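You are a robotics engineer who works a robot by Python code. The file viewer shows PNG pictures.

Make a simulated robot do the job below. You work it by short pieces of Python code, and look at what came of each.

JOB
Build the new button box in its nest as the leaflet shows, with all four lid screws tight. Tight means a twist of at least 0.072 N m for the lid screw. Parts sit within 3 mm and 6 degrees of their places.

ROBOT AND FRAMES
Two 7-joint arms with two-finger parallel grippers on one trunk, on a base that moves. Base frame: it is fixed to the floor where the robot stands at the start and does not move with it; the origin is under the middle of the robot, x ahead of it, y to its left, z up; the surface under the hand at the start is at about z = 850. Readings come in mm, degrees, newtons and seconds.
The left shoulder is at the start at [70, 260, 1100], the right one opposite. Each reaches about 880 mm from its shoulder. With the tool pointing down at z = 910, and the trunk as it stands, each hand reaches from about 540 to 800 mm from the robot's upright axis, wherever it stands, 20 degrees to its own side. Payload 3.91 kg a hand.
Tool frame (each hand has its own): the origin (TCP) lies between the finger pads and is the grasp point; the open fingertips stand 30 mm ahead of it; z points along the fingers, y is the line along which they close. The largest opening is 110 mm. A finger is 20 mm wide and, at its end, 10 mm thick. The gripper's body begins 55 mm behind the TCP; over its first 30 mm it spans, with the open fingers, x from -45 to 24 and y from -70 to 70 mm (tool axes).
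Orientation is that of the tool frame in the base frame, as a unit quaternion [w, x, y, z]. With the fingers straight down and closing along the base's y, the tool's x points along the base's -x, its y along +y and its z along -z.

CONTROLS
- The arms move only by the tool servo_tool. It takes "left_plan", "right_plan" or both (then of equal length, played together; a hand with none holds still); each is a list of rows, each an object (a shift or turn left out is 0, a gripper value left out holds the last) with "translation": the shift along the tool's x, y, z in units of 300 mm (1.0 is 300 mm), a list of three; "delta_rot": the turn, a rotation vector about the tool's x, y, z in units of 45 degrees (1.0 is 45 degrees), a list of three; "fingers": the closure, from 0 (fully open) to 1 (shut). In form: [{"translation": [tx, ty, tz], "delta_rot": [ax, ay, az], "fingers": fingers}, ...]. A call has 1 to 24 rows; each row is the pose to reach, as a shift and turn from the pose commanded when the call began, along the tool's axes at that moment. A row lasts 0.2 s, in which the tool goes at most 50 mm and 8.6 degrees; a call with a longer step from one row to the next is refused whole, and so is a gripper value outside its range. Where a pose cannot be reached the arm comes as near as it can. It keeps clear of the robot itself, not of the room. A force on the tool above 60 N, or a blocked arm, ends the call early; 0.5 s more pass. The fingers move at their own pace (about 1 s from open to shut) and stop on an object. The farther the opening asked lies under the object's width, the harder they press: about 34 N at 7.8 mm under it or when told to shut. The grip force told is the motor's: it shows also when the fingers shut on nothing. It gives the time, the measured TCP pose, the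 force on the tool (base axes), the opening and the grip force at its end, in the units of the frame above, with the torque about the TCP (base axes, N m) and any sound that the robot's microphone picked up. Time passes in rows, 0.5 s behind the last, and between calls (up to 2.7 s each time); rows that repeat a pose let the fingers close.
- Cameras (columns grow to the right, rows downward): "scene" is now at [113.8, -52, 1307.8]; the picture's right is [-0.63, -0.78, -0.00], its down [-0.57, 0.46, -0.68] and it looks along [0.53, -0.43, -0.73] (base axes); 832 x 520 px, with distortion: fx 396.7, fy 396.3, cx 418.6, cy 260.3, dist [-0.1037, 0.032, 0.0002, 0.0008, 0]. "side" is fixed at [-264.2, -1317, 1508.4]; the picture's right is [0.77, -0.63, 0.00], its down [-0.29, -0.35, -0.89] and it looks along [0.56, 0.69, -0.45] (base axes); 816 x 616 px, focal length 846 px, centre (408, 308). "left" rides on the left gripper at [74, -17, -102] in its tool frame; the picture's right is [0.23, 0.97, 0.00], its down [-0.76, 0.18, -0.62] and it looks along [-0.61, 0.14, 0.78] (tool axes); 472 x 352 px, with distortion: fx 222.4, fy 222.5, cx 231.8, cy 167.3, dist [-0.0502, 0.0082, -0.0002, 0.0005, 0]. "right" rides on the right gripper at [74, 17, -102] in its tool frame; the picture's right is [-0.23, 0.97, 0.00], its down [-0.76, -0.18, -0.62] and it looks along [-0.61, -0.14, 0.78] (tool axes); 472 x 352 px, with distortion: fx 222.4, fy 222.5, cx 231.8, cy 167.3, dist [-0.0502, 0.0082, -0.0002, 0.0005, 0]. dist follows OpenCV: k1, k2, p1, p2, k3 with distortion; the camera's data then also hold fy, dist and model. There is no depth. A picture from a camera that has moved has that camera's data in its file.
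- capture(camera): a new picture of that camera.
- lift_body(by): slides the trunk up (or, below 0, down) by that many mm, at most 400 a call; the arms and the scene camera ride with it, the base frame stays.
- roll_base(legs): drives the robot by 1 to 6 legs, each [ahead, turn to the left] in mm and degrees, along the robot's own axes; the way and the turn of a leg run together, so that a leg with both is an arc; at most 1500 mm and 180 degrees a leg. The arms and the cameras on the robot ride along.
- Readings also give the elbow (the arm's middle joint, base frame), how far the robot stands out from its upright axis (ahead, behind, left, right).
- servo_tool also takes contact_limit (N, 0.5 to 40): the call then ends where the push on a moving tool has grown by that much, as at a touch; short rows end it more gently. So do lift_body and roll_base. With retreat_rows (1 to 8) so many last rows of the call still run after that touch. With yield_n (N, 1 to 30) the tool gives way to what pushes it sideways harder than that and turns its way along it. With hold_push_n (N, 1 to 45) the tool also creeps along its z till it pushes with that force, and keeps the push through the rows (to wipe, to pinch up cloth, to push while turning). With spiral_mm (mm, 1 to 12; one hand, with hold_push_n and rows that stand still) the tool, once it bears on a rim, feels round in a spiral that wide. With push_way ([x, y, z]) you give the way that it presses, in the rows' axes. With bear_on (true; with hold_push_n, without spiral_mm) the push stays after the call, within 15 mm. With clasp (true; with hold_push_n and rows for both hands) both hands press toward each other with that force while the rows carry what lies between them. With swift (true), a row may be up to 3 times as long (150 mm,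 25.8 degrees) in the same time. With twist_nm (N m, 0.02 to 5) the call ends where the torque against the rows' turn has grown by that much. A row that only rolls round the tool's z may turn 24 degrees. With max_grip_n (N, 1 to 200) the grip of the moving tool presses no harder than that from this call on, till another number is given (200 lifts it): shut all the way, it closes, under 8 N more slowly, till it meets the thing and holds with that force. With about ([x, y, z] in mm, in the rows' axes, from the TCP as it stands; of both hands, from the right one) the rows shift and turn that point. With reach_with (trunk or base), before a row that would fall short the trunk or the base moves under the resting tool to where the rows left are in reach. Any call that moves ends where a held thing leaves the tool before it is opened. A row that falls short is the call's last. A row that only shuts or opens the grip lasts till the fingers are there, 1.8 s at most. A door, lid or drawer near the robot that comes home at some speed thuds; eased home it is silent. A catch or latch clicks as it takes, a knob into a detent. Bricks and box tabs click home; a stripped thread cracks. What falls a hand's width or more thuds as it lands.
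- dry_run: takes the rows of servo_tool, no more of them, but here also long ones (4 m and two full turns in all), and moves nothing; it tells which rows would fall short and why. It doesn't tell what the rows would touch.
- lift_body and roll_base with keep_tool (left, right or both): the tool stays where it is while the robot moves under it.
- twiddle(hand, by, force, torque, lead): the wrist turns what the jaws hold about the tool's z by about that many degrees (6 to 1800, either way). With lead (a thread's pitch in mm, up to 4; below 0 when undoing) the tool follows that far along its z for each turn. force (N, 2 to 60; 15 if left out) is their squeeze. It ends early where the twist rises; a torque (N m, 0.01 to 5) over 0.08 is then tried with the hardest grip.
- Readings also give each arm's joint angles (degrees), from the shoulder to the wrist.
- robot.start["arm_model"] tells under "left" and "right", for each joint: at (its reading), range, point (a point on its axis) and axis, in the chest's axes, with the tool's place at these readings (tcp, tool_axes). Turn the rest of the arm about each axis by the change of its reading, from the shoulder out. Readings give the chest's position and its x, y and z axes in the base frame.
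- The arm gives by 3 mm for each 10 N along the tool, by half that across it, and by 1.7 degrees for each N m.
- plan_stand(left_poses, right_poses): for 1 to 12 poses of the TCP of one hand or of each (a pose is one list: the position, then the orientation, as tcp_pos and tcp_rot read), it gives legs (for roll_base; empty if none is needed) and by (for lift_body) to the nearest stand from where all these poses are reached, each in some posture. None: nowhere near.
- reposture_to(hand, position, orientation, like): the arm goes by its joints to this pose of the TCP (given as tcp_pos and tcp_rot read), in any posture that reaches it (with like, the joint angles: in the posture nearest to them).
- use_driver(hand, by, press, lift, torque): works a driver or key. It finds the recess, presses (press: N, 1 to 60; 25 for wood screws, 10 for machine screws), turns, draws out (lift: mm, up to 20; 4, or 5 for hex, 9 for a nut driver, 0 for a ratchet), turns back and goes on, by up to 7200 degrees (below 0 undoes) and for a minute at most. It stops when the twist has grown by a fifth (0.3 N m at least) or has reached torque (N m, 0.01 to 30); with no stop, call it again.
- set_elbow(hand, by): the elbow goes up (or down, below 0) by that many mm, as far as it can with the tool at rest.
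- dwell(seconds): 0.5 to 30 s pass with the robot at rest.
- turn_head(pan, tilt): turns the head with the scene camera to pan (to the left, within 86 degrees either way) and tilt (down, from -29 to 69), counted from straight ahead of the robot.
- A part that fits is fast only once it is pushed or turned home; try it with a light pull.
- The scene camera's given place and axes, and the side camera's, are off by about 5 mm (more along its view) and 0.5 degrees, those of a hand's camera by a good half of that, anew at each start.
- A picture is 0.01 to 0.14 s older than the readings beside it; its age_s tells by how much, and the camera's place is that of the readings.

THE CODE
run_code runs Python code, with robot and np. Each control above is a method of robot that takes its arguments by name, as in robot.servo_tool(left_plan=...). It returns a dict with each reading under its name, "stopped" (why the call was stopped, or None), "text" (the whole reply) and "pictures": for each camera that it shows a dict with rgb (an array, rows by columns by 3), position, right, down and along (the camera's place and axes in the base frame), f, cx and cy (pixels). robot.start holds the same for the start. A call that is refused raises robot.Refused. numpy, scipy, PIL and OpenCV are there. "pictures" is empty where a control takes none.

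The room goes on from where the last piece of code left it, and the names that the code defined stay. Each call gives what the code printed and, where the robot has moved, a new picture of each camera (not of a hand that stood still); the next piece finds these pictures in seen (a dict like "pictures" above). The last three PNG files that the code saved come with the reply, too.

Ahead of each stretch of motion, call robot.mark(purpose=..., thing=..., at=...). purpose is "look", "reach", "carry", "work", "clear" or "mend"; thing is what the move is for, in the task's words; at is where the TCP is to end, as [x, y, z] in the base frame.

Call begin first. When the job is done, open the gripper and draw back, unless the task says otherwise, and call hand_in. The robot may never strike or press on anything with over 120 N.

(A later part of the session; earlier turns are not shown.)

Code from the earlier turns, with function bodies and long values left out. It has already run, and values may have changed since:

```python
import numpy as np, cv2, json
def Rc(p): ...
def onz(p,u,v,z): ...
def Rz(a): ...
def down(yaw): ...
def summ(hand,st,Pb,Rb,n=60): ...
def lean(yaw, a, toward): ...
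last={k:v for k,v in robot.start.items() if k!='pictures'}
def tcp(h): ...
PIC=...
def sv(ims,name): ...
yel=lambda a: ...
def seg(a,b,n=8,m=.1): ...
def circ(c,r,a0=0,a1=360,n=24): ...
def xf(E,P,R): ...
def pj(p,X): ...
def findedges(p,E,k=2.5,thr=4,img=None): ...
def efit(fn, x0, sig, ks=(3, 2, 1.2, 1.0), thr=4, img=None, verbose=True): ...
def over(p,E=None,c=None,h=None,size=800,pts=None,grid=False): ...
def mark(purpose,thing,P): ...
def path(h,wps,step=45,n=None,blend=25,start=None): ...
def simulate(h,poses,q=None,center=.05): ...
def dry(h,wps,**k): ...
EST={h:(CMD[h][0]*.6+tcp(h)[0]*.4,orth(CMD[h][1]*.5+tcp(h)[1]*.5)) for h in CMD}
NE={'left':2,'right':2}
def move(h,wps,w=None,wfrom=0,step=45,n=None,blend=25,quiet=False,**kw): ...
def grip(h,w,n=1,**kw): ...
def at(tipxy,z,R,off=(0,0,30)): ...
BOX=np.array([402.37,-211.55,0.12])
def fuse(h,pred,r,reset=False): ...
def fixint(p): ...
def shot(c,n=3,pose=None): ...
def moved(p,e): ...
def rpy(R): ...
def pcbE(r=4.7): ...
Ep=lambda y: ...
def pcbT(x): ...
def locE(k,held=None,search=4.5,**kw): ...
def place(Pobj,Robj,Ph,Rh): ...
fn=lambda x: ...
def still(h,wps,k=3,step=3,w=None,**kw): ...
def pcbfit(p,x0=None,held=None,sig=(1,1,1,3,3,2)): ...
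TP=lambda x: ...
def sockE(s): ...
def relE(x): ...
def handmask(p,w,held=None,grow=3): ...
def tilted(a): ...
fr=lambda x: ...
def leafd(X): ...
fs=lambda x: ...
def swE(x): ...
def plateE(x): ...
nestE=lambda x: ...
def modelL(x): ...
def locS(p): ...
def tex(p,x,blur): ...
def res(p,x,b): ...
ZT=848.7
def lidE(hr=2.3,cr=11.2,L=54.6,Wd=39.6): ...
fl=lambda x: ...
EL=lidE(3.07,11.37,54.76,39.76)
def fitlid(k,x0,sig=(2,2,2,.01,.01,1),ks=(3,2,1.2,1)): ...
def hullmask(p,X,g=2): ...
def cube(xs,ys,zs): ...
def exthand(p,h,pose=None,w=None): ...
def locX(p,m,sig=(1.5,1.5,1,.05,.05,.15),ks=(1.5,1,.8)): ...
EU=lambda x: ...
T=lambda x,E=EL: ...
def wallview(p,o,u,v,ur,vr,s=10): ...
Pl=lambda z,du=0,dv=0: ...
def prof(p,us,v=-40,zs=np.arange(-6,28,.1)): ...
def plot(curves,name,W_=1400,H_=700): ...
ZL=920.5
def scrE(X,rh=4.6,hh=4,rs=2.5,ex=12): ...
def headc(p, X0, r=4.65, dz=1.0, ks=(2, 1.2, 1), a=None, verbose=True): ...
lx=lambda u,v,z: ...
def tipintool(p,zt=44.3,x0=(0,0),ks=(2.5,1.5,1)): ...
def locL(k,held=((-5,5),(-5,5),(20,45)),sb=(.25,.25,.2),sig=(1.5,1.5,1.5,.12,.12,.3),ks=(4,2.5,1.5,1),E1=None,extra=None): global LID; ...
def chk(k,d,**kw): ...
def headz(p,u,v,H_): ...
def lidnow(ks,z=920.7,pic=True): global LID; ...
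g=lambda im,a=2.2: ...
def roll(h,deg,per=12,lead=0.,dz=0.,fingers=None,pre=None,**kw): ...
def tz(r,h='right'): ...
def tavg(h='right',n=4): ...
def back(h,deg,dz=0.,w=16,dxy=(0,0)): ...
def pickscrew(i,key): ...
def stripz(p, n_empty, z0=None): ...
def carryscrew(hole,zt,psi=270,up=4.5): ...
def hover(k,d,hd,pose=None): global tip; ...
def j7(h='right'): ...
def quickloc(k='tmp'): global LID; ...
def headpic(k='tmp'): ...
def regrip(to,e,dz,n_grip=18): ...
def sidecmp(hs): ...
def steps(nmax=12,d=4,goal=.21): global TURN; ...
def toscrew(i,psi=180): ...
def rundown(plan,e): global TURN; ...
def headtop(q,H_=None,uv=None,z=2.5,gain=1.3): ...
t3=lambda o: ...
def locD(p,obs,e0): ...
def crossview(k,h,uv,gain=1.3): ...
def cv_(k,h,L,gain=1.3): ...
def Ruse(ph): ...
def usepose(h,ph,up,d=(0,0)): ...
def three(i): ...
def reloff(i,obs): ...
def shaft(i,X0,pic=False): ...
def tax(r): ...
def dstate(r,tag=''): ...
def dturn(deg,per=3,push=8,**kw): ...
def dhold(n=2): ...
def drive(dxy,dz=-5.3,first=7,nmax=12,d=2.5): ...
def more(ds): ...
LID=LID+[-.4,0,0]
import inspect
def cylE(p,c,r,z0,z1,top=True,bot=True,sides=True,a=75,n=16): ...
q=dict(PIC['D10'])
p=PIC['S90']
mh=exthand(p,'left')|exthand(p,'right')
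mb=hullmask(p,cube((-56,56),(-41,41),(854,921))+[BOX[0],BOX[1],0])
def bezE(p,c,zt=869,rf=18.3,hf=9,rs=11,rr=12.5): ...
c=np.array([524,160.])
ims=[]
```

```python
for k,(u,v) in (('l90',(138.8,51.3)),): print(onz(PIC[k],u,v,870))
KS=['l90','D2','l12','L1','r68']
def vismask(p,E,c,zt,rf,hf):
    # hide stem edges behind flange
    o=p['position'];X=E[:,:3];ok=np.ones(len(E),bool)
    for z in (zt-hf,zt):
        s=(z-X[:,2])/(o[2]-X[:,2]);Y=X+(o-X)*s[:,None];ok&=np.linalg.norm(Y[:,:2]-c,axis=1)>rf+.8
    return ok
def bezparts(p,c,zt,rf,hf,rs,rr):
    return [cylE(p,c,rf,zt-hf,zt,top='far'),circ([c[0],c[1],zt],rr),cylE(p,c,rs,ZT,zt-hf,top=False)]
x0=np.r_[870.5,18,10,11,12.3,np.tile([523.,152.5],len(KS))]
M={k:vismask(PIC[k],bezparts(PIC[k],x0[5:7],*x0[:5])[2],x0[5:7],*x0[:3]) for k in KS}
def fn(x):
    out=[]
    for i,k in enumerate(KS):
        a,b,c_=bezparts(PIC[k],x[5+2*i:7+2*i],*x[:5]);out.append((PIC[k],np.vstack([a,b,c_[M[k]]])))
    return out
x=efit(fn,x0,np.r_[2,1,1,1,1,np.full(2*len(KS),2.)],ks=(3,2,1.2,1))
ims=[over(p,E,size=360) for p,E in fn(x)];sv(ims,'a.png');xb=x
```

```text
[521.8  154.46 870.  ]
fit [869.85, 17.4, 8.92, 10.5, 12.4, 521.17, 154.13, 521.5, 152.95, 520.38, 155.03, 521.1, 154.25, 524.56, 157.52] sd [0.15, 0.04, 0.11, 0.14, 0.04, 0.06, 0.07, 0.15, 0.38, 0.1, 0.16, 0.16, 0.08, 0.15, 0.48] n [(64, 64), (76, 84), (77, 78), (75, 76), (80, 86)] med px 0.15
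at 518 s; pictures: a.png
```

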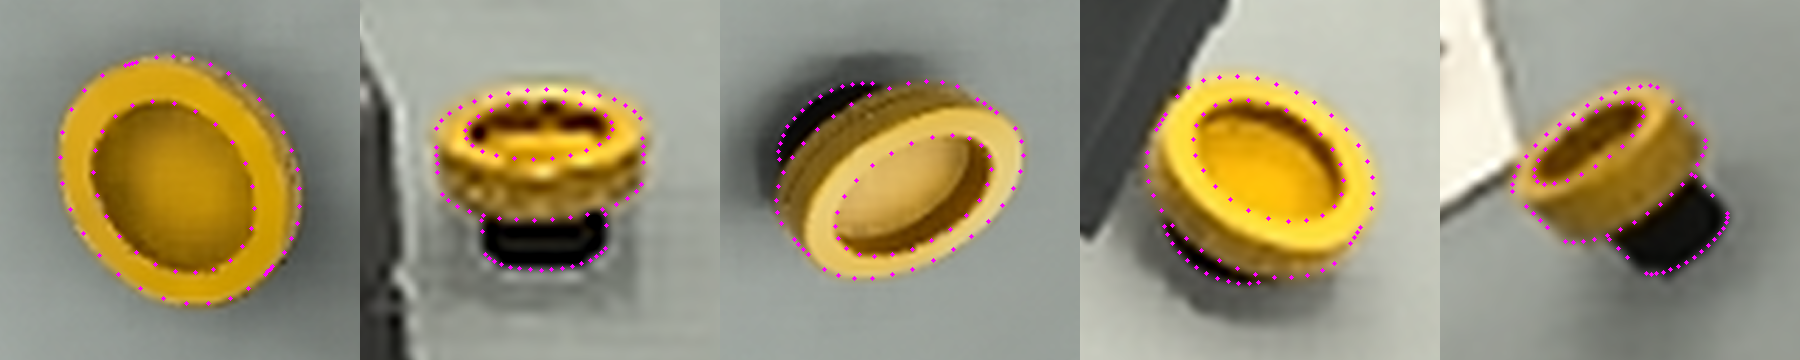

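```python
BEZ=np.array([521.2,154.2])
KS=['S30','D90']
x0=np.r_[798.6,-487.5,861,12]
fn=lambda x:[(PIC[k],cylE(PIC[k],x[:2],x[3],ZT,x[2])) for k in KS]
x=efit(fn,x0,[3,3,2,1],ks=(2,1.2,1));xc=x
ims=[over(p,E,size=450) for p,E in fn(x)]
# other stored views of the cap
L=[]
for k,p in PIC.items():
    try:
        X=np.array([[x[0],x[1],856.]]);Y=(X-p['position'])@Rc(p)
        if Y[0,2]<50: continue
        u=pj(p,X)[0];H_,W_=np.asarray(p['rgb']).shape[:2]
        if 10<u[0]<W_-10 and 10<u[1]<H_-10 and yel(np.asarray(p['rgb'],float))[int(u[1]),int(u[0])]>40: L.append((k,round(float(24*p['f']/Y[0,2]),1)))
    except Exception as e: pass
print(L)
sv(ims,'a.png')
st=(62,-82,-21.2,1286)
for th in (45,50,55,60):
    print('theta',th)
    for ph in (170,185,200,215):
        R=lean(ph,th,ph);print('  cap',ph,summ('right',st,at(x[:2],855,R,(-10,0,31)),R))
    for ph in (200,220,240,260,280):
        R=lean(ph,th,ph);print('  box',ph,summ('right',st,at(LID[:2],931,R,(-10,0,31)),R))
```

```text
fit [798.43, -486.43, 860.56, 11.03] sd [0.14, 0.14, 0.16, 0.09] n [(56, 56), (56, 56)] med px 0.34
[('S0', 11.2), ('S2', 10.9), ('D', 18.0), ('l1', 6.7), ('D2', 18.0), ('S4', 10.9), ('D3', 18.0), ('l11', 13.4), ('S5', 10.9), ('D5', 18.0), ('D20', 18.0), ('D6', 18.0), ('S6', 11.0), ('S7', 11.0), ('D7', 18.0), ('S8', 11.0), ('D8', 18.0), ('S9', 11.0), ('D9', 18.0), ('S10', 11.0), ('D10', 18.0), ('D11', 18.0), ('D12', 18.0), ('S12', 11.0), ('D13', 18.0), ('D14', 18.0), ('D15', 18.0), ('D16', 18.0), ('D17', 18.1), ('D18', 18.0), ('D19', 18.0), ('D21', 18.0), ('r37', 15.4), ('D22', 18.0), ('S23', 11.1), ('D23', 18.0), ('D24', 18.0), ('D25', 18.0), ('D26', 18.0), ('Dtmp', 18.0), ('D27', 18.0), ('D28', 18.0), ('D29', 18.0), ('S30', 11.0), ('D30', 18.0), ('D31', 18.0), ('D32', 18.0), ('D33', 18.0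), ('S34', 11.0), ('D34', 18.0), ('S35', 11.0), ('D71', 18.0), ('D72', 18.0), ('D73', 18.0), ('D74', 18.0), ('D75', 18.0), ('S75', 11.0), ('D76', 18.0), ('S76', 11.0), ('D77', 18.0), ('S77', 11.0), ('D78', 18.0), ('D79', 18.0), ('D80', 18.0), ('D81', 18.0), ('S90', 11.0), ('D90', 18.0)]
theta 45
  cap 170 A20/199 a5/199 
  cap 185 A9/199 
  cap 200 
  cap 215 
  box 200 C6/199 
  box 220 A8/199 C8/199 
  box 240 A14/199 
  box 260 A24/199 
  box 280 A33/199 
theta 50
  cap 170 A27/199 a1/199 
  cap 185 A25/199 a10/199 
  cap 200 
  cap 215 
  box 200 C6/199 
  box 220 A8/199 C7/199 
  box 240 A15/199 
  box 260 A25/199 
  box 280 A35/199 
theta 55
  cap 170 A30/199 a2/199 
  cap 185 A30/199 a7/199 
  cap 200 
  cap 215 
  box 200 C6/199 
  box 220 A8/199 C5/199 
  box 240 A15/199 
  box 260 A26/199 
  box 280 A38/199 
theta 60
  cap 170 A31/199 
  cap 185 A32/199 a4/199 
  cap 200 
  cap 215 
  box 200 A6/199 C6/199 
  box 220 A9/199 
  box 240 A17/199 
  box 260 A28/199 
  box 280 A39/199
at 518 s; pictures: a.png
```

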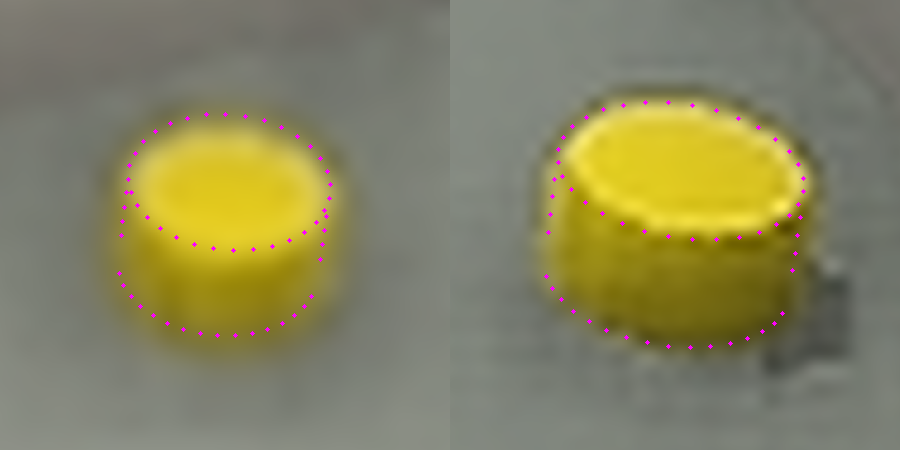

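```python
CAP=np.array([798.5,-486.5])
P0,R0=tcp('right');Rcap=lean(172,45,172);Rbx=lean(268,45,268)
Pc=at(CAP,855,Rcap,(-10,0,31));Pb=at(LID[:2],931,Rbx,(-10,0,31));print(Pc,Pb)
up=np.array([0,0,1.])
ps=path('right',[(P0+60*up,R0)],step=10);q=simulate('right',ps)
ps2=path('right',[(Pc+[-12,0,35],Rcap),(Pc,Rcap)],step=10,start=ps[-1]);q=simulate('right',ps2,q)
ps3=path('right',[(Pc+[-20,0,60],Rcap),(Pb+40*up,Rbx),(Pb,Rbx)],step=10,start=ps2[-1]);q=simulate('right',ps3,q)
dry('right',[(P0+60*up,R0),(Pc+[-12,0,35],Rcap),(Pc,Rcap)])
p=PIC['l90'];Pl,Rl=p['tcp']
ims=[g(wallview(p,Pl+Rl[:,1]*s*48.1,Rl[:,0],-Rl[:,2],(-20,20),(-40,20),12),1.8) for s in (-1,1)]
p=PIC['r90'];Pl,Rl=p['tcp']
ims+=[g(wallview(p,Pl+Rl[:,1]*s*22.7,Rl[:,0],-Rl[:,2],(-20,20),(-40,20),12),1.8) for s in (-1,)]
sv(ims,'a.png')
```

```text
[ 783.8  -484.43  883.99] [ 402.58 -226.84  959.99]
right sim(ok,margin,leaf,j7) [(True, 39, 716, -116), (True, 40, 714, -116), (True, 40, 713, -117), (True, 41, 712, -118), (True, 42, 711, -118), (True, 43, 709, -118), (True, 43, 708, -119), (True, 44, 708, -119)] (True, 44, 708, -119) allok True minleaf 708 [  70.   21. -100.   60.  -13.   33. -119.]
right sim(ok,margin,leaf,j7) [(True, 44, 708, -119), (True, 45, 716, -117), (True, 45, 722, -113), (True, 44, 727, -109), (True, 42, 730, -105), (True, 37, 726, -101), (True, 30, 711, -99)] (True, 15, 672, -106) allok True minleaf 672 [  67.   -2.  -74.   17.  -25.  -14. -106.]
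right sim(ok,margin,leaf,j7) [(True, 21, 684, -105), (True, 41, 711, -97), (True, 40, 688, -99), (True, 37, 657, -103), (True, 34, 624, -108), (True, 28, 586, -112), (True, 27, 556, -120)] (True, 27, 556, -121) allok True minleaf 556 [  67.   30.  -87.  117.  -50.   -0. -121.]
right sim(ok,margin,leaf,j7) [(True, 40, 713, -115), (True, 44, 713, -112), (True, 46, 721, -106), (True, 44, 727, -100), (True, 41, 728, -93), (True, 33, 721, -88), (True, 14, 669, -94)] (True, 14, 669, -94) allok True minleaf 669 [ 69.  -2. -87.  16. -25.  -9. -94.]
13 every row is in reach
at 518 s; pictures: scene, side, a.png
```

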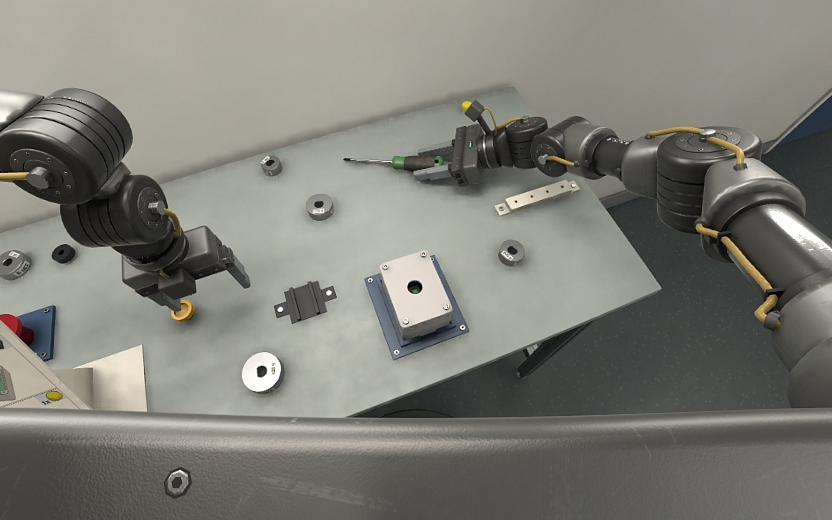

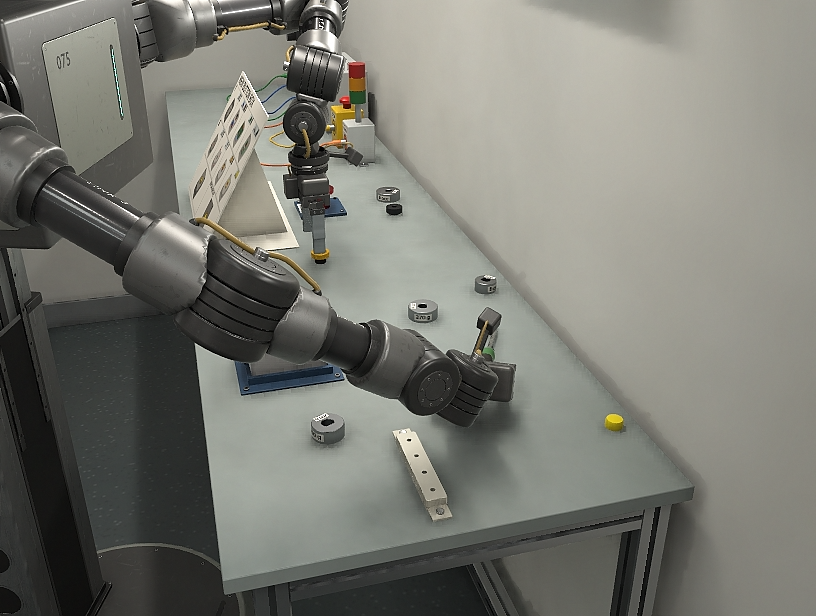

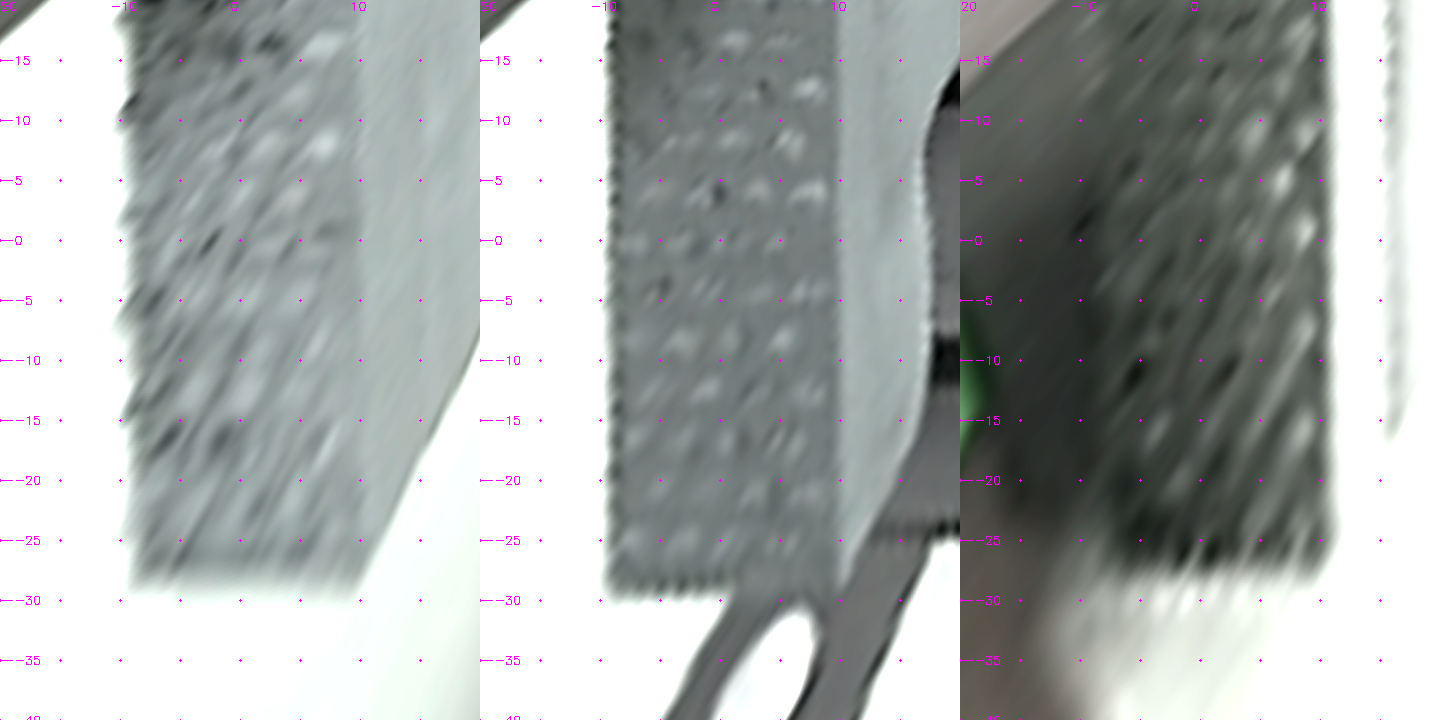

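```python
EST['right']=tcp('right');NE['right']=1
P0,R0=EST['right'];P1=P0+[0,0,60]
mark('clear','screwdriver',P1)
r=move('right',[(P1,R0)],step=30)
EST['left']=tcp('left');NE['left']=2
Rl=down(180);P=np.r_[BEZ,915]
dry('left',[(P+[0,-10,20],Rl),(P,Rl),(P+[0,0,-22],Rl),(P+[0,0,60],Rl),(np.r_[LID[:2],985],Rl),(np.r_[LID[:2],950],Rl)])
mark('reach','bezel',np.r_[BEZ,893])
r=move('left',[(P+[-2,-8,20],Rl),(P,Rl)],w=50,step=30,blend=20)
PIC['l91']=shot('left',4);p=PIC['l91']
def bezE2(p,c,zt):
    a,b,c_=bezparts(p,c,zt,17.4,9,10.6,12.4);return np.vstack([a,b])
x=efit(lambda x:[(p,bezE2(p,x[:2],x[2]))],np.r_[BEZ,869.9],[3,3,1.],ks=(5,3,2,1.2))
print(p['tcp'][0],rpy(p['tcp'][1]))
sv([over(p,bezE2(p,x[:2],x[2]),h=70,size=700)],'a.png')
```

```text
t 518.7 stopped: None chest [24.4, -98.3, 1286.1]
  right [ 659.83 -342.85  934.4 ] rpy [-0.22, 65.03, -119.4] F [-0.26  0.1   0.6 ] T [0.01, -0.01, 0.05] w 45.5 gf 0.1 q [73, 20, -108, 62, -4, 33, -112]
   right joints allow a turn about the tool's z of : [360.0, -90.0]
    read-aim [-0.6  -0.37  0.7 ] est [ 660.13 -342.66  934.05]
left sim(ok,margin,leaf,j7) [(True, 8, 143, 11), (True, 15, 104, -6), (True, 9, 104, -1), (True, 4, 153, 18), (True, 4, 208, 35), (True, 9, 240, 45), (True, 17, 266, 50), (True, 18, 279, 49)] (True, 18, 276, 48) allok True minleaf 103 [  97.   -5. -114.  114.  -65.   -3.   48.]
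16 every row is in reach
t 520.4 stopped: None chest [24.1, -98.6, 1286.1]
  left [521.37 155.12 916.6 ] rpy [0.0, 0.0, 179.97] F [ 0.21 -0.24 -0.1 ] T [-0.01, -0.03, 0.0] w 50.2 gf 0.1 q [92, 63, -120, 130, -67, -17, -6]
   left joints allow a turn about the tool's z of : [160.0, -170.0]
    read-aim [0.17 0.92 1.6 ] est [521.26 154.51 915.53]
fit [520.69, 153.82, 869.47] sd [0.14, 0.06, 0.3] n [(64, 64)] med px 0.15
[521.26 154.51 915.53] [  0.     0.   179.99]
at 520 s; pictures: scene, right, left, side, a.png
```

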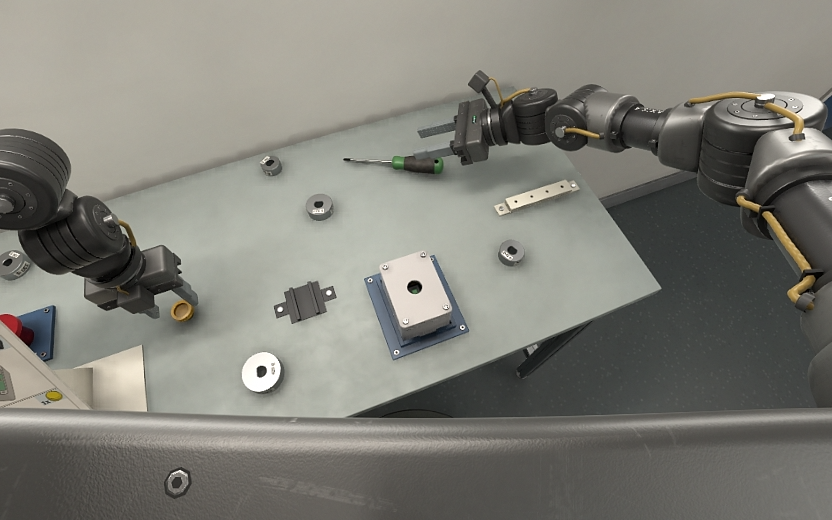

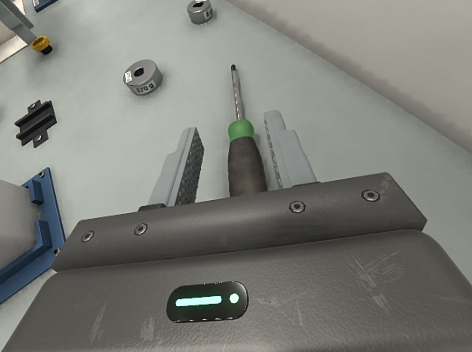

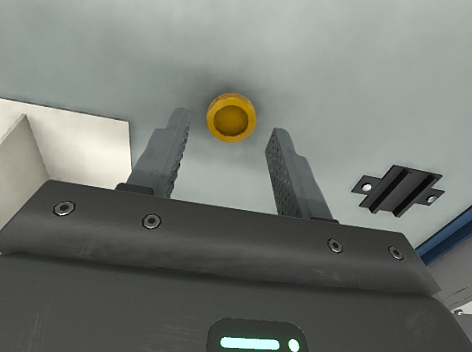

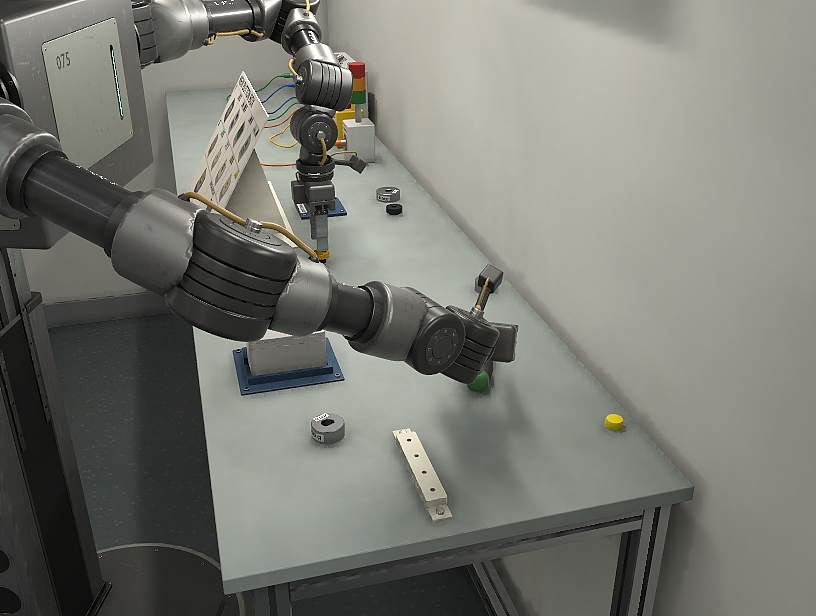

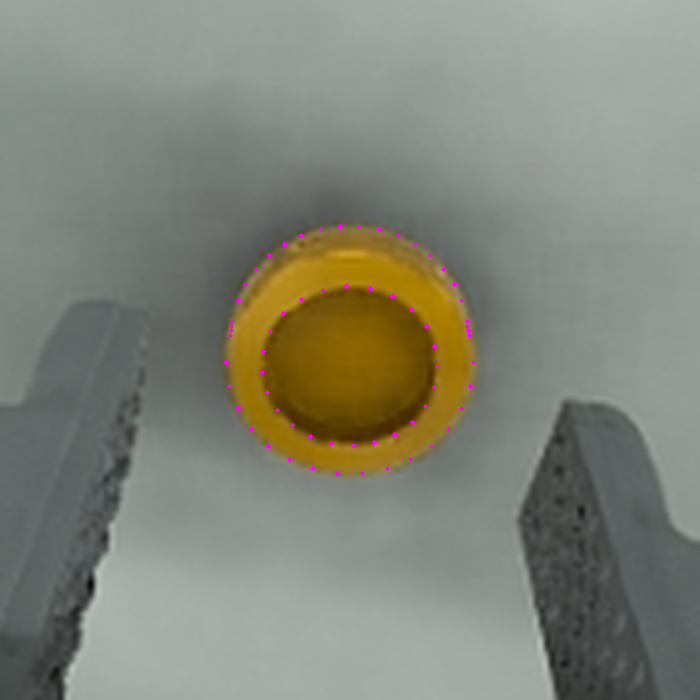

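```python
r=move('left',[(np.array([520.8,153.8,893.2]),Rl)],step=12)
r=grip('left',0,max_grip_n=25)
PIC['l92']=shot('left',4);p=PIC['l92']
x=efit(lambda x:[(p,bezE2(p,x[:2],x[2]))],np.r_[520.8,153.8,869.5],[3,3,1.],ks=(5,3,2,1.2))
print(p['tcp'][0],rpy(p['tcp'][1]))
sv([over(p,bezE2(p,x[:2],x[2]),h=60,size=700)],'a.png')
```

```text
t 521.3 stopped: None chest [23.4, -98.3, 1288.2]
  left [522.05 154.32 895.4 ] rpy [-0.11, -0.02, 179.97] F [ 0.09 -0.72  1.1 ] T [0.0, 0.03, -0.01] w 50.4 gf 0.0 q [89, 62, -122, 127, -63, -20, -8]
   left joints allow a turn about the tool's z of : [160.0, -180.0]
    read-aim [1.25 0.52 2.2 ] est [521.11 153.93 893.75]
t 522.8 stopped: None chest [23.4, -98.1, 1288.2]
  left [521.67 154.7  895.2 ] rpy [0.0, 0.0, 179.97] F [0.41 0.07 0.7 ] T [0.02, 0.02, 0.02] w 34.0 gf 19.4 q [89, 62, -122, 127, -63, -20, -8]
   left_mean force : [0.25, 0.08, 0.23]
   right_mean force : [-0.09, -0.11, 0.12]
   left joints allow a turn about the tool's z of : [160.0, -180.0]
fit [520.23, 153.91, 869.78] sd [0.15, 0.07, 0.27] n [(64, 64)] med px 0.24
[521.11 153.93 893.75] [ -0.03  -0.01 179.99]
at 523 s; pictures: scene, left, side, a.png
```

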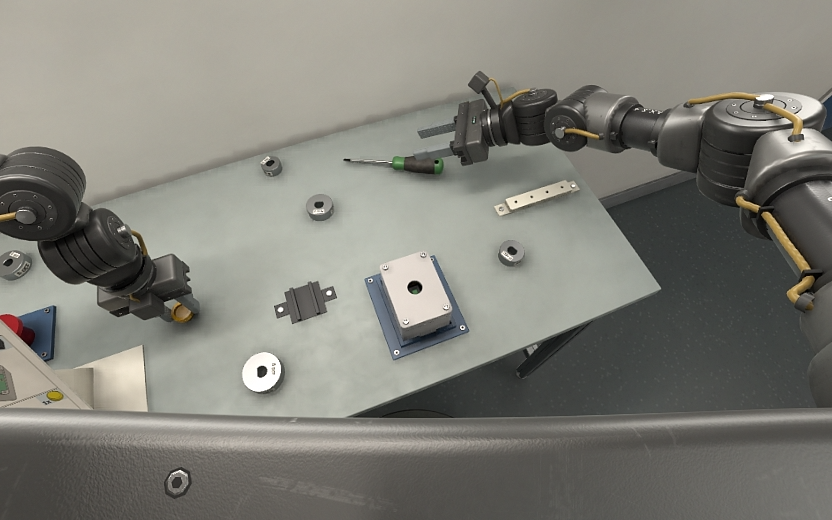

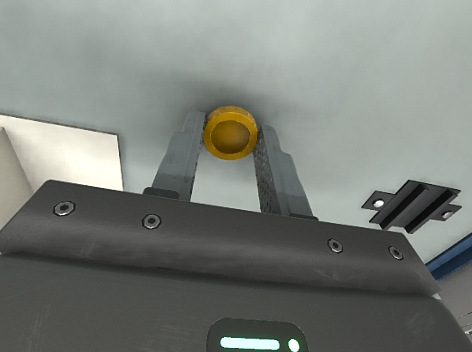

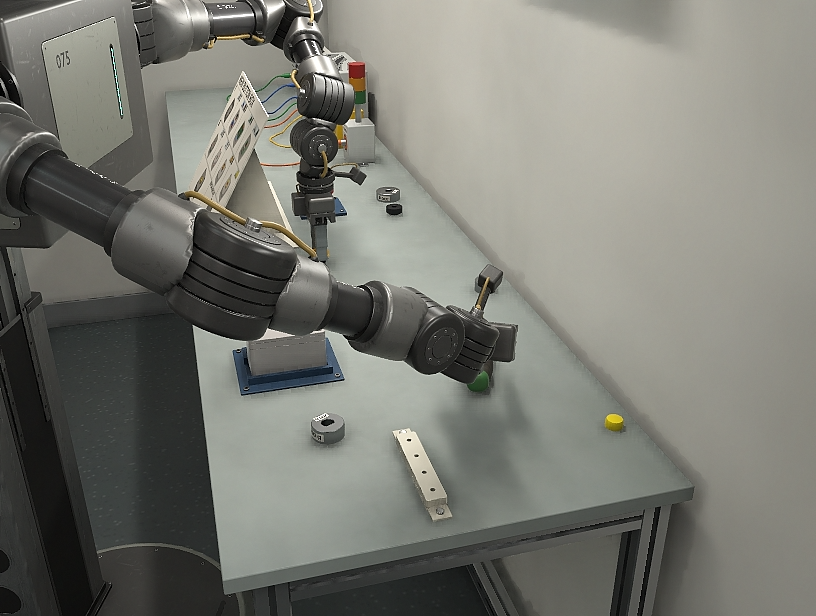

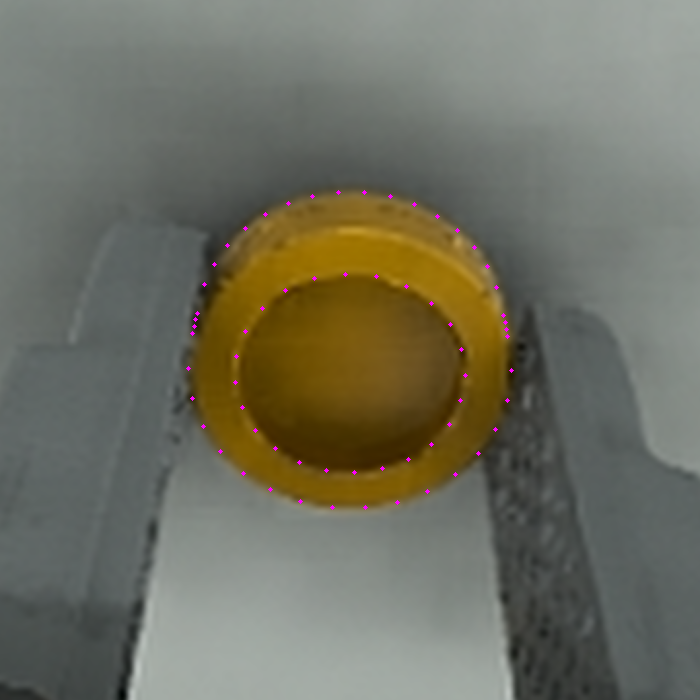

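```python
xl=lidnow(('S92','D92'),pic=False)
OFFB=np.array([-1.1,0,-24.4])
Ph=np.array([LID[0]+1.1,LID[1],975.])
P0=EST['left'][0]
wps=[(np.array([P0[0],P0[1],945.]),Rl),(np.array([455,-60,990.]),Rl),(Ph+[0,8,12],Rl),(Ph,Rl)]
dry('left',wps)
mark('carry','bezel',np.array([Ph[0],Ph[1],954.]))
r=move('left',wps,step=40,blend=30)
PIC['l93']=shot('left',4);p=PIC['l93']
sv([over(p,xf(EL,lx(0,0,ZL),Rz(LID[2])),(232,135),110,900)],'a.png')
```

```text
fit [0.71, -0.62, 2.26, 0.02, -0.0, 0.01] sd [0.57, 0.6, 0.93, 0.05, 0.05, 0.08] n [(61, 61)] med px 0.19
fit [402.09, -211.61, 920.87, -0.03, -0.45, 179.19] sd [0.16, 0.1, 0.31, 0.36, 0.26, 0.21] n [(54, 54), (8, 53)] med px 0.11
LID [ 402.09 -211.61   -0.81] top 920.87
left sim(ok,margin,leaf,j7) [(True, 14, 103, -6), (True, 7, 135, 10), (True, 5, 199, 29), (True, 8, 233, 42), (True, 15, 261, 49), (True, 18, 282, 50)] (True, 18, 282, 49) allok True minleaf 103 [ 100.   -5. -112.  116.  -66.   -1.   49.]
12 every row is in reach
t 526.1 stopped: None chest [24.3, -98.6, 1286.1]
  left [ 404.07 -215.12  973.8 ] rpy [0.0, 0.0, 179.97] F [ 0.26 -0.1  -0.3 ] T [0.01, 0.03, -0.02] w 34.0 gf 20.6 q [96, -4, -108, 115, -70, -2, 48]
   left joints allow a turn about the tool's z of : [220.0, -120.0]
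    read-aim [ 0.88 -3.5  -1.2 ] est [ 403.36 -212.31  974.76]
at 526 s; pictures: scene, left, side, a.png
```

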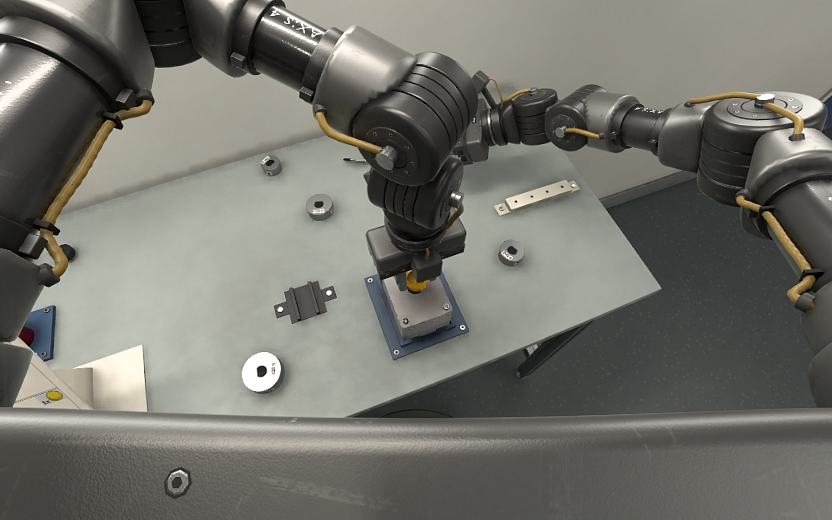

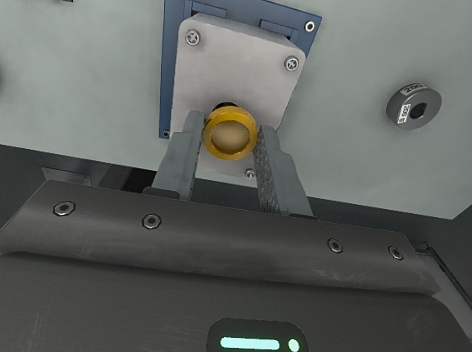

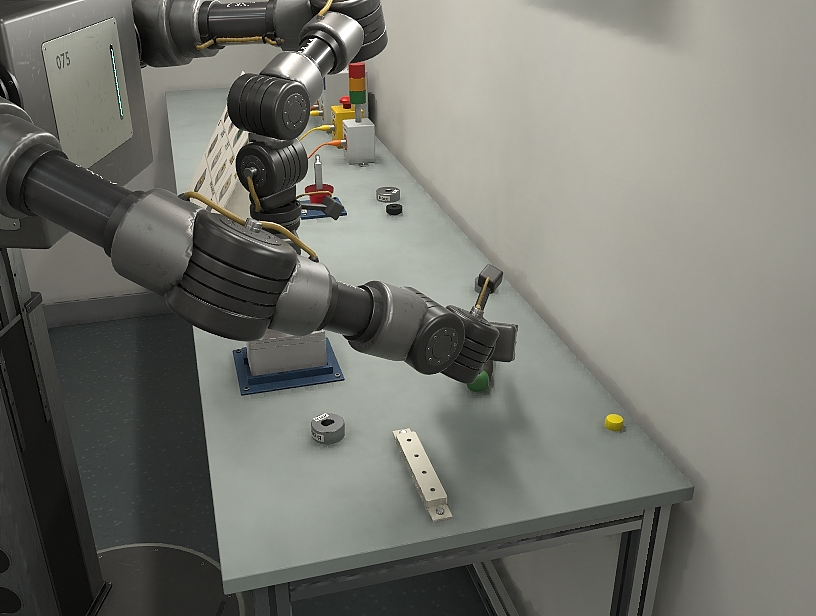

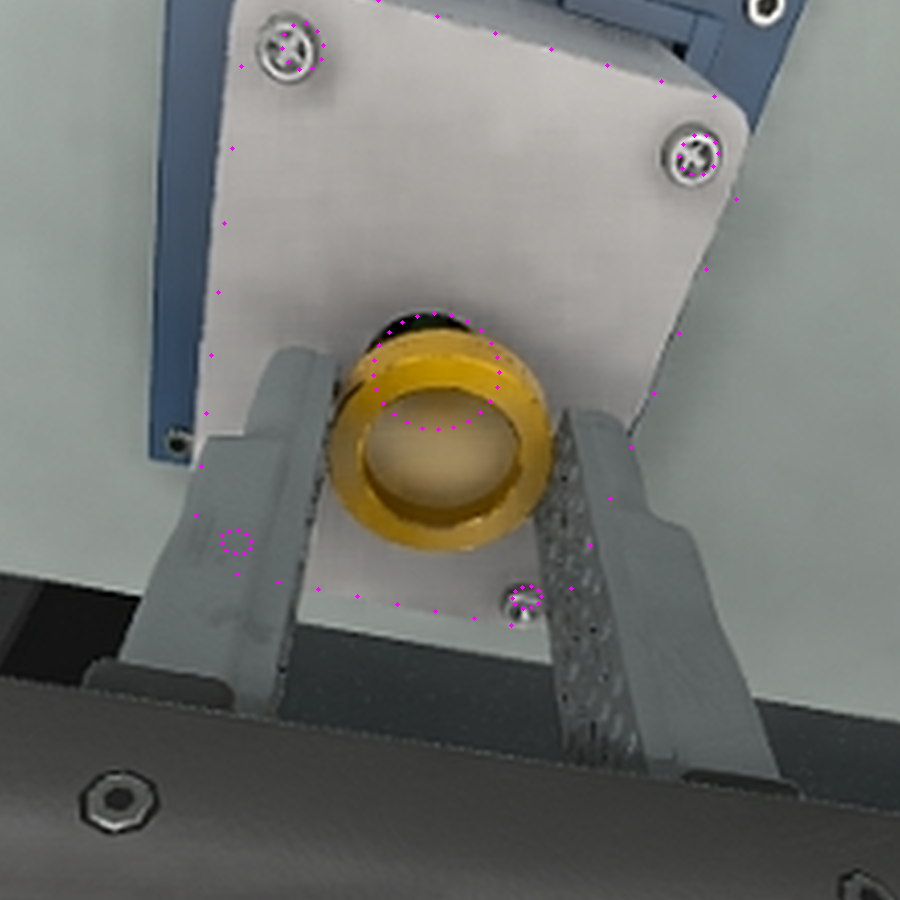

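```python
PIC['l93']=moved(PIC['l93'],np.array([0,-1.6,-1,0,0,0]))
q=locL('l93',held=((-20,19),(-18,18),(22,34)),sb=(.5,.5,.3))
x=efit(lambda x:[(q,bezE2(q,x[:2],x[2]))],q['tcp'][0]+OFFB,[3,3,.3],ks=(3,2,1.2));print('bezel rel',x-q['tcp'][0],'to hole',LID[:2]-x[:2])
Eh=lambda c:circ([c[0],c[1],ZL],11.4,-35,50,14)
xh=efit(lambda x:[(q,Eh(x))],LID[:2],[1,1],ks=(2,1.2))
p=shot('scene',4);mh=exthand(p,'left')|exthand(p,'right');mb=hullmask(p,cube((-56,56),(-41,41),(854,921))+[BOX[0],BOX[1],0]);PIC['S93']=s_=locX(p,mh|mb)
sv([over(q,np.vstack([q['E'],bezE2(q,x[:2],x[2]),Eh(LID)]),(232,110),100,850),over(s_,np.vstack([bezE2(s_,x[:2],x[2]),xf(EL,lx(0,0,ZL),Rz(LID[2]))]),(417,295),40,850)],'a.png')
```

```text
fit [0.3, -0.05, -0.13, 0.01, -0.01, -0.03, 0.43, 0.19, 0.04] sd [0.26, 0.28, 0.21, 0.11, 0.1, 0.12, 0.22, 0.2, 0.16] n [(47, 50)] med px 0.2
   tcp [ 403.67 -213.96  973.63] rpy [ -0.01   0.01 179.96] LID [ 402.51 -211.43   -0.77]
fit [402.86, -214.01, 949.82] sd [0.15, 0.06, 0.27] n [(63, 64)] med px 0.22
bezel rel [ -0.81  -0.05 -23.81] to hole [-0.35  2.59]
fit [402.51, -211.59] sd [0.08, 0.16] n [(14, 14)] med px 0.06
fit [0.83, -0.45, 3.5, 0.01, 0.01, 0.08] sd [0.62, 0.61, 1.42, 0.05, 0.05, 0.11] n [(39, 43)] med px 0.2
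at 526 s; pictures: a.png
```

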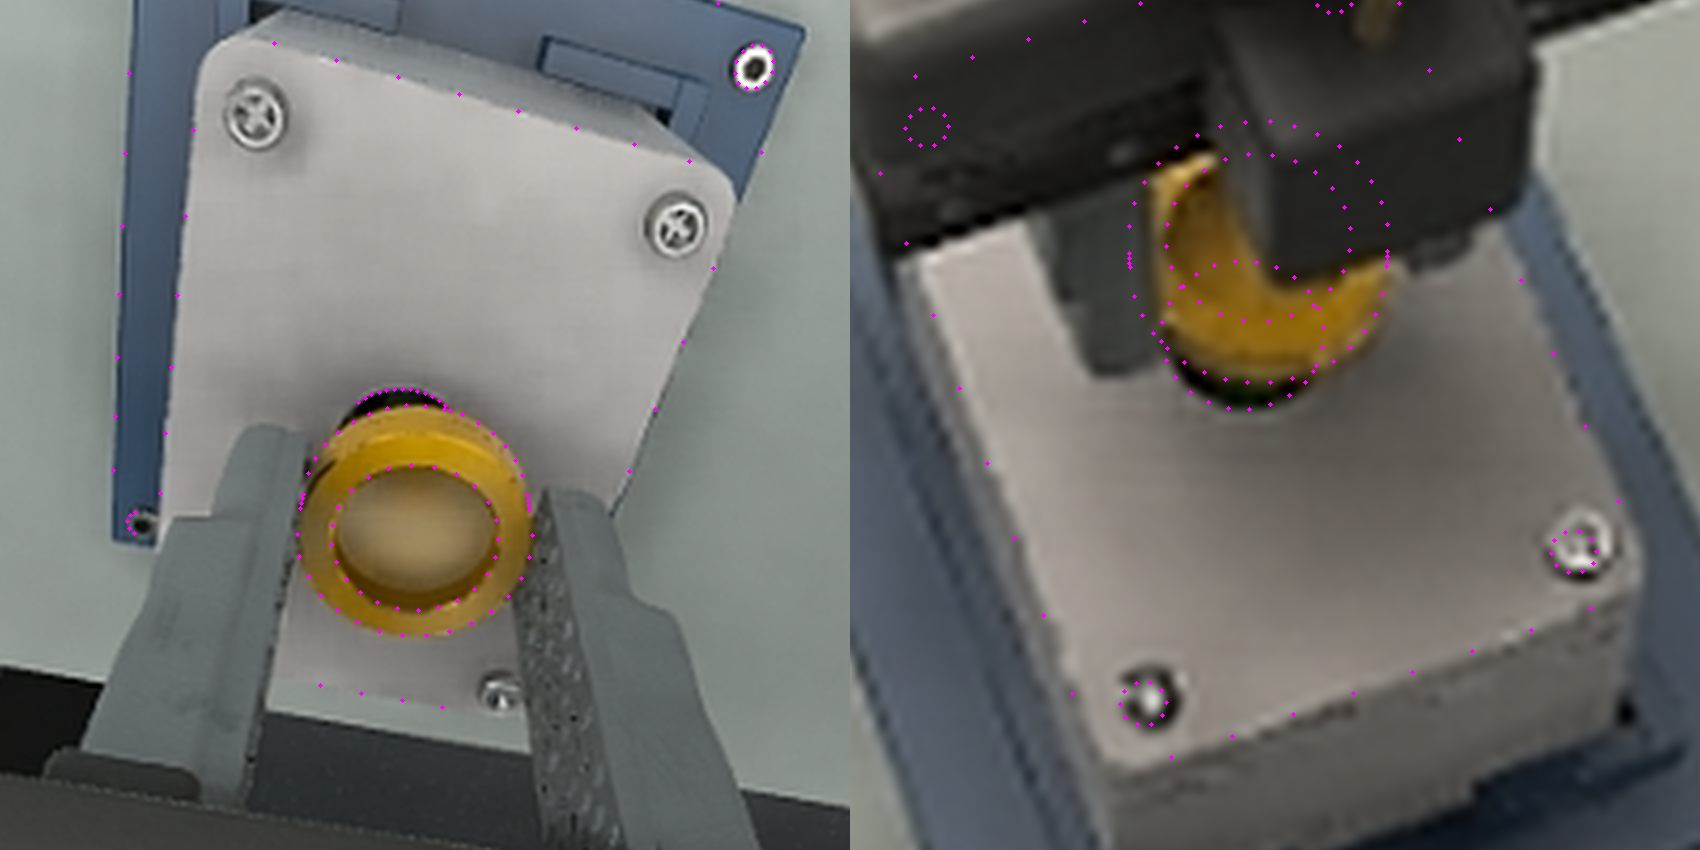

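```python
P=EST['left'][0]+[-0.1,2.0,-5.5]
r=move('left',[(P,Rl)],step=3)
PIC['l94']=shot('left',4)
q=locL('l94',held=((-20,19),(-18,18),(22,34)),sb=(.3,.3,.2))
x=efit(lambda x:[(q,bezE2(q,x[:2],x[2]))],q['tcp'][0]+OFFB,[3,3,.3],ks=(3,2,1.2));print('bezel rel',x-q['tcp'][0],'to hole',LID[:2]-x[:2])
p=shot('scene',4);mh=exthand(p,'left')|exthand(p,'right');mb=hullmask(p,cube((-56,56),(-41,41),(854,921))+[BOX[0],BOX[1],0]);PIC['S94']=s_=locX(p,mh|mb)
sv([over(q,np.vstack([q['E'],bezE2(q,x[:2],x[2]),Eh(LID)]),(232,110),100,850),over(s_,np.vstack([bezE2(s_,x[:2],x[2]),xf(EL,lx(0,0,ZL),Rz(LID[2]))]),(417,295),40,850)],'a.png')
```

```text
t 526.8 stopped: None chest [24.4, -98.8, 1286.1]
  left [ 402.79 -210.66  968.4 ] rpy [-0.14, 0.09, 179.97] F [-0.83 -0.36 -0.2 ] T [0.0, -0.03, -0.02] w 34.0 gf 19.9 q [96, -4, -109, 115, -70, -3, 49]
   left joints allow a turn about the tool's z of : [220.0, -120.0]
    read-aim [-0.78  1.31  0.27] est [ 403.41 -211.7   968.19]
fit [0.07, 1.16, -0.15, -0.03, -0.03, -0.15, 0.18, 0.03, -0.1] sd [0.24, 0.26, 0.23, 0.11, 0.11, 0.11, 0.2, 0.17, 0.16] n [(41, 47)] med px 0.17
   tcp [ 403.48 -210.54  968.03] rpy [  0.     0.05 179.84] LID [ 402.69 -211.4    -0.87]
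fit [402.54, -210.59, 943.94] sd [0.14, 0.06, 0.25] n [(63, 64)] med px 0.26
bezel rel [ -0.94  -0.05 -24.09] to hole [ 0.15 -0.81]
fit [0.87, -0.5, 3.69, 0.01, 0.02, 0.12] sd [0.63, 0.62, 1.48, 0.05, 0.05, 0.12] n [(37, 42)] med px 0.22
at 527 s; pictures: scene, left, side, a.png
```

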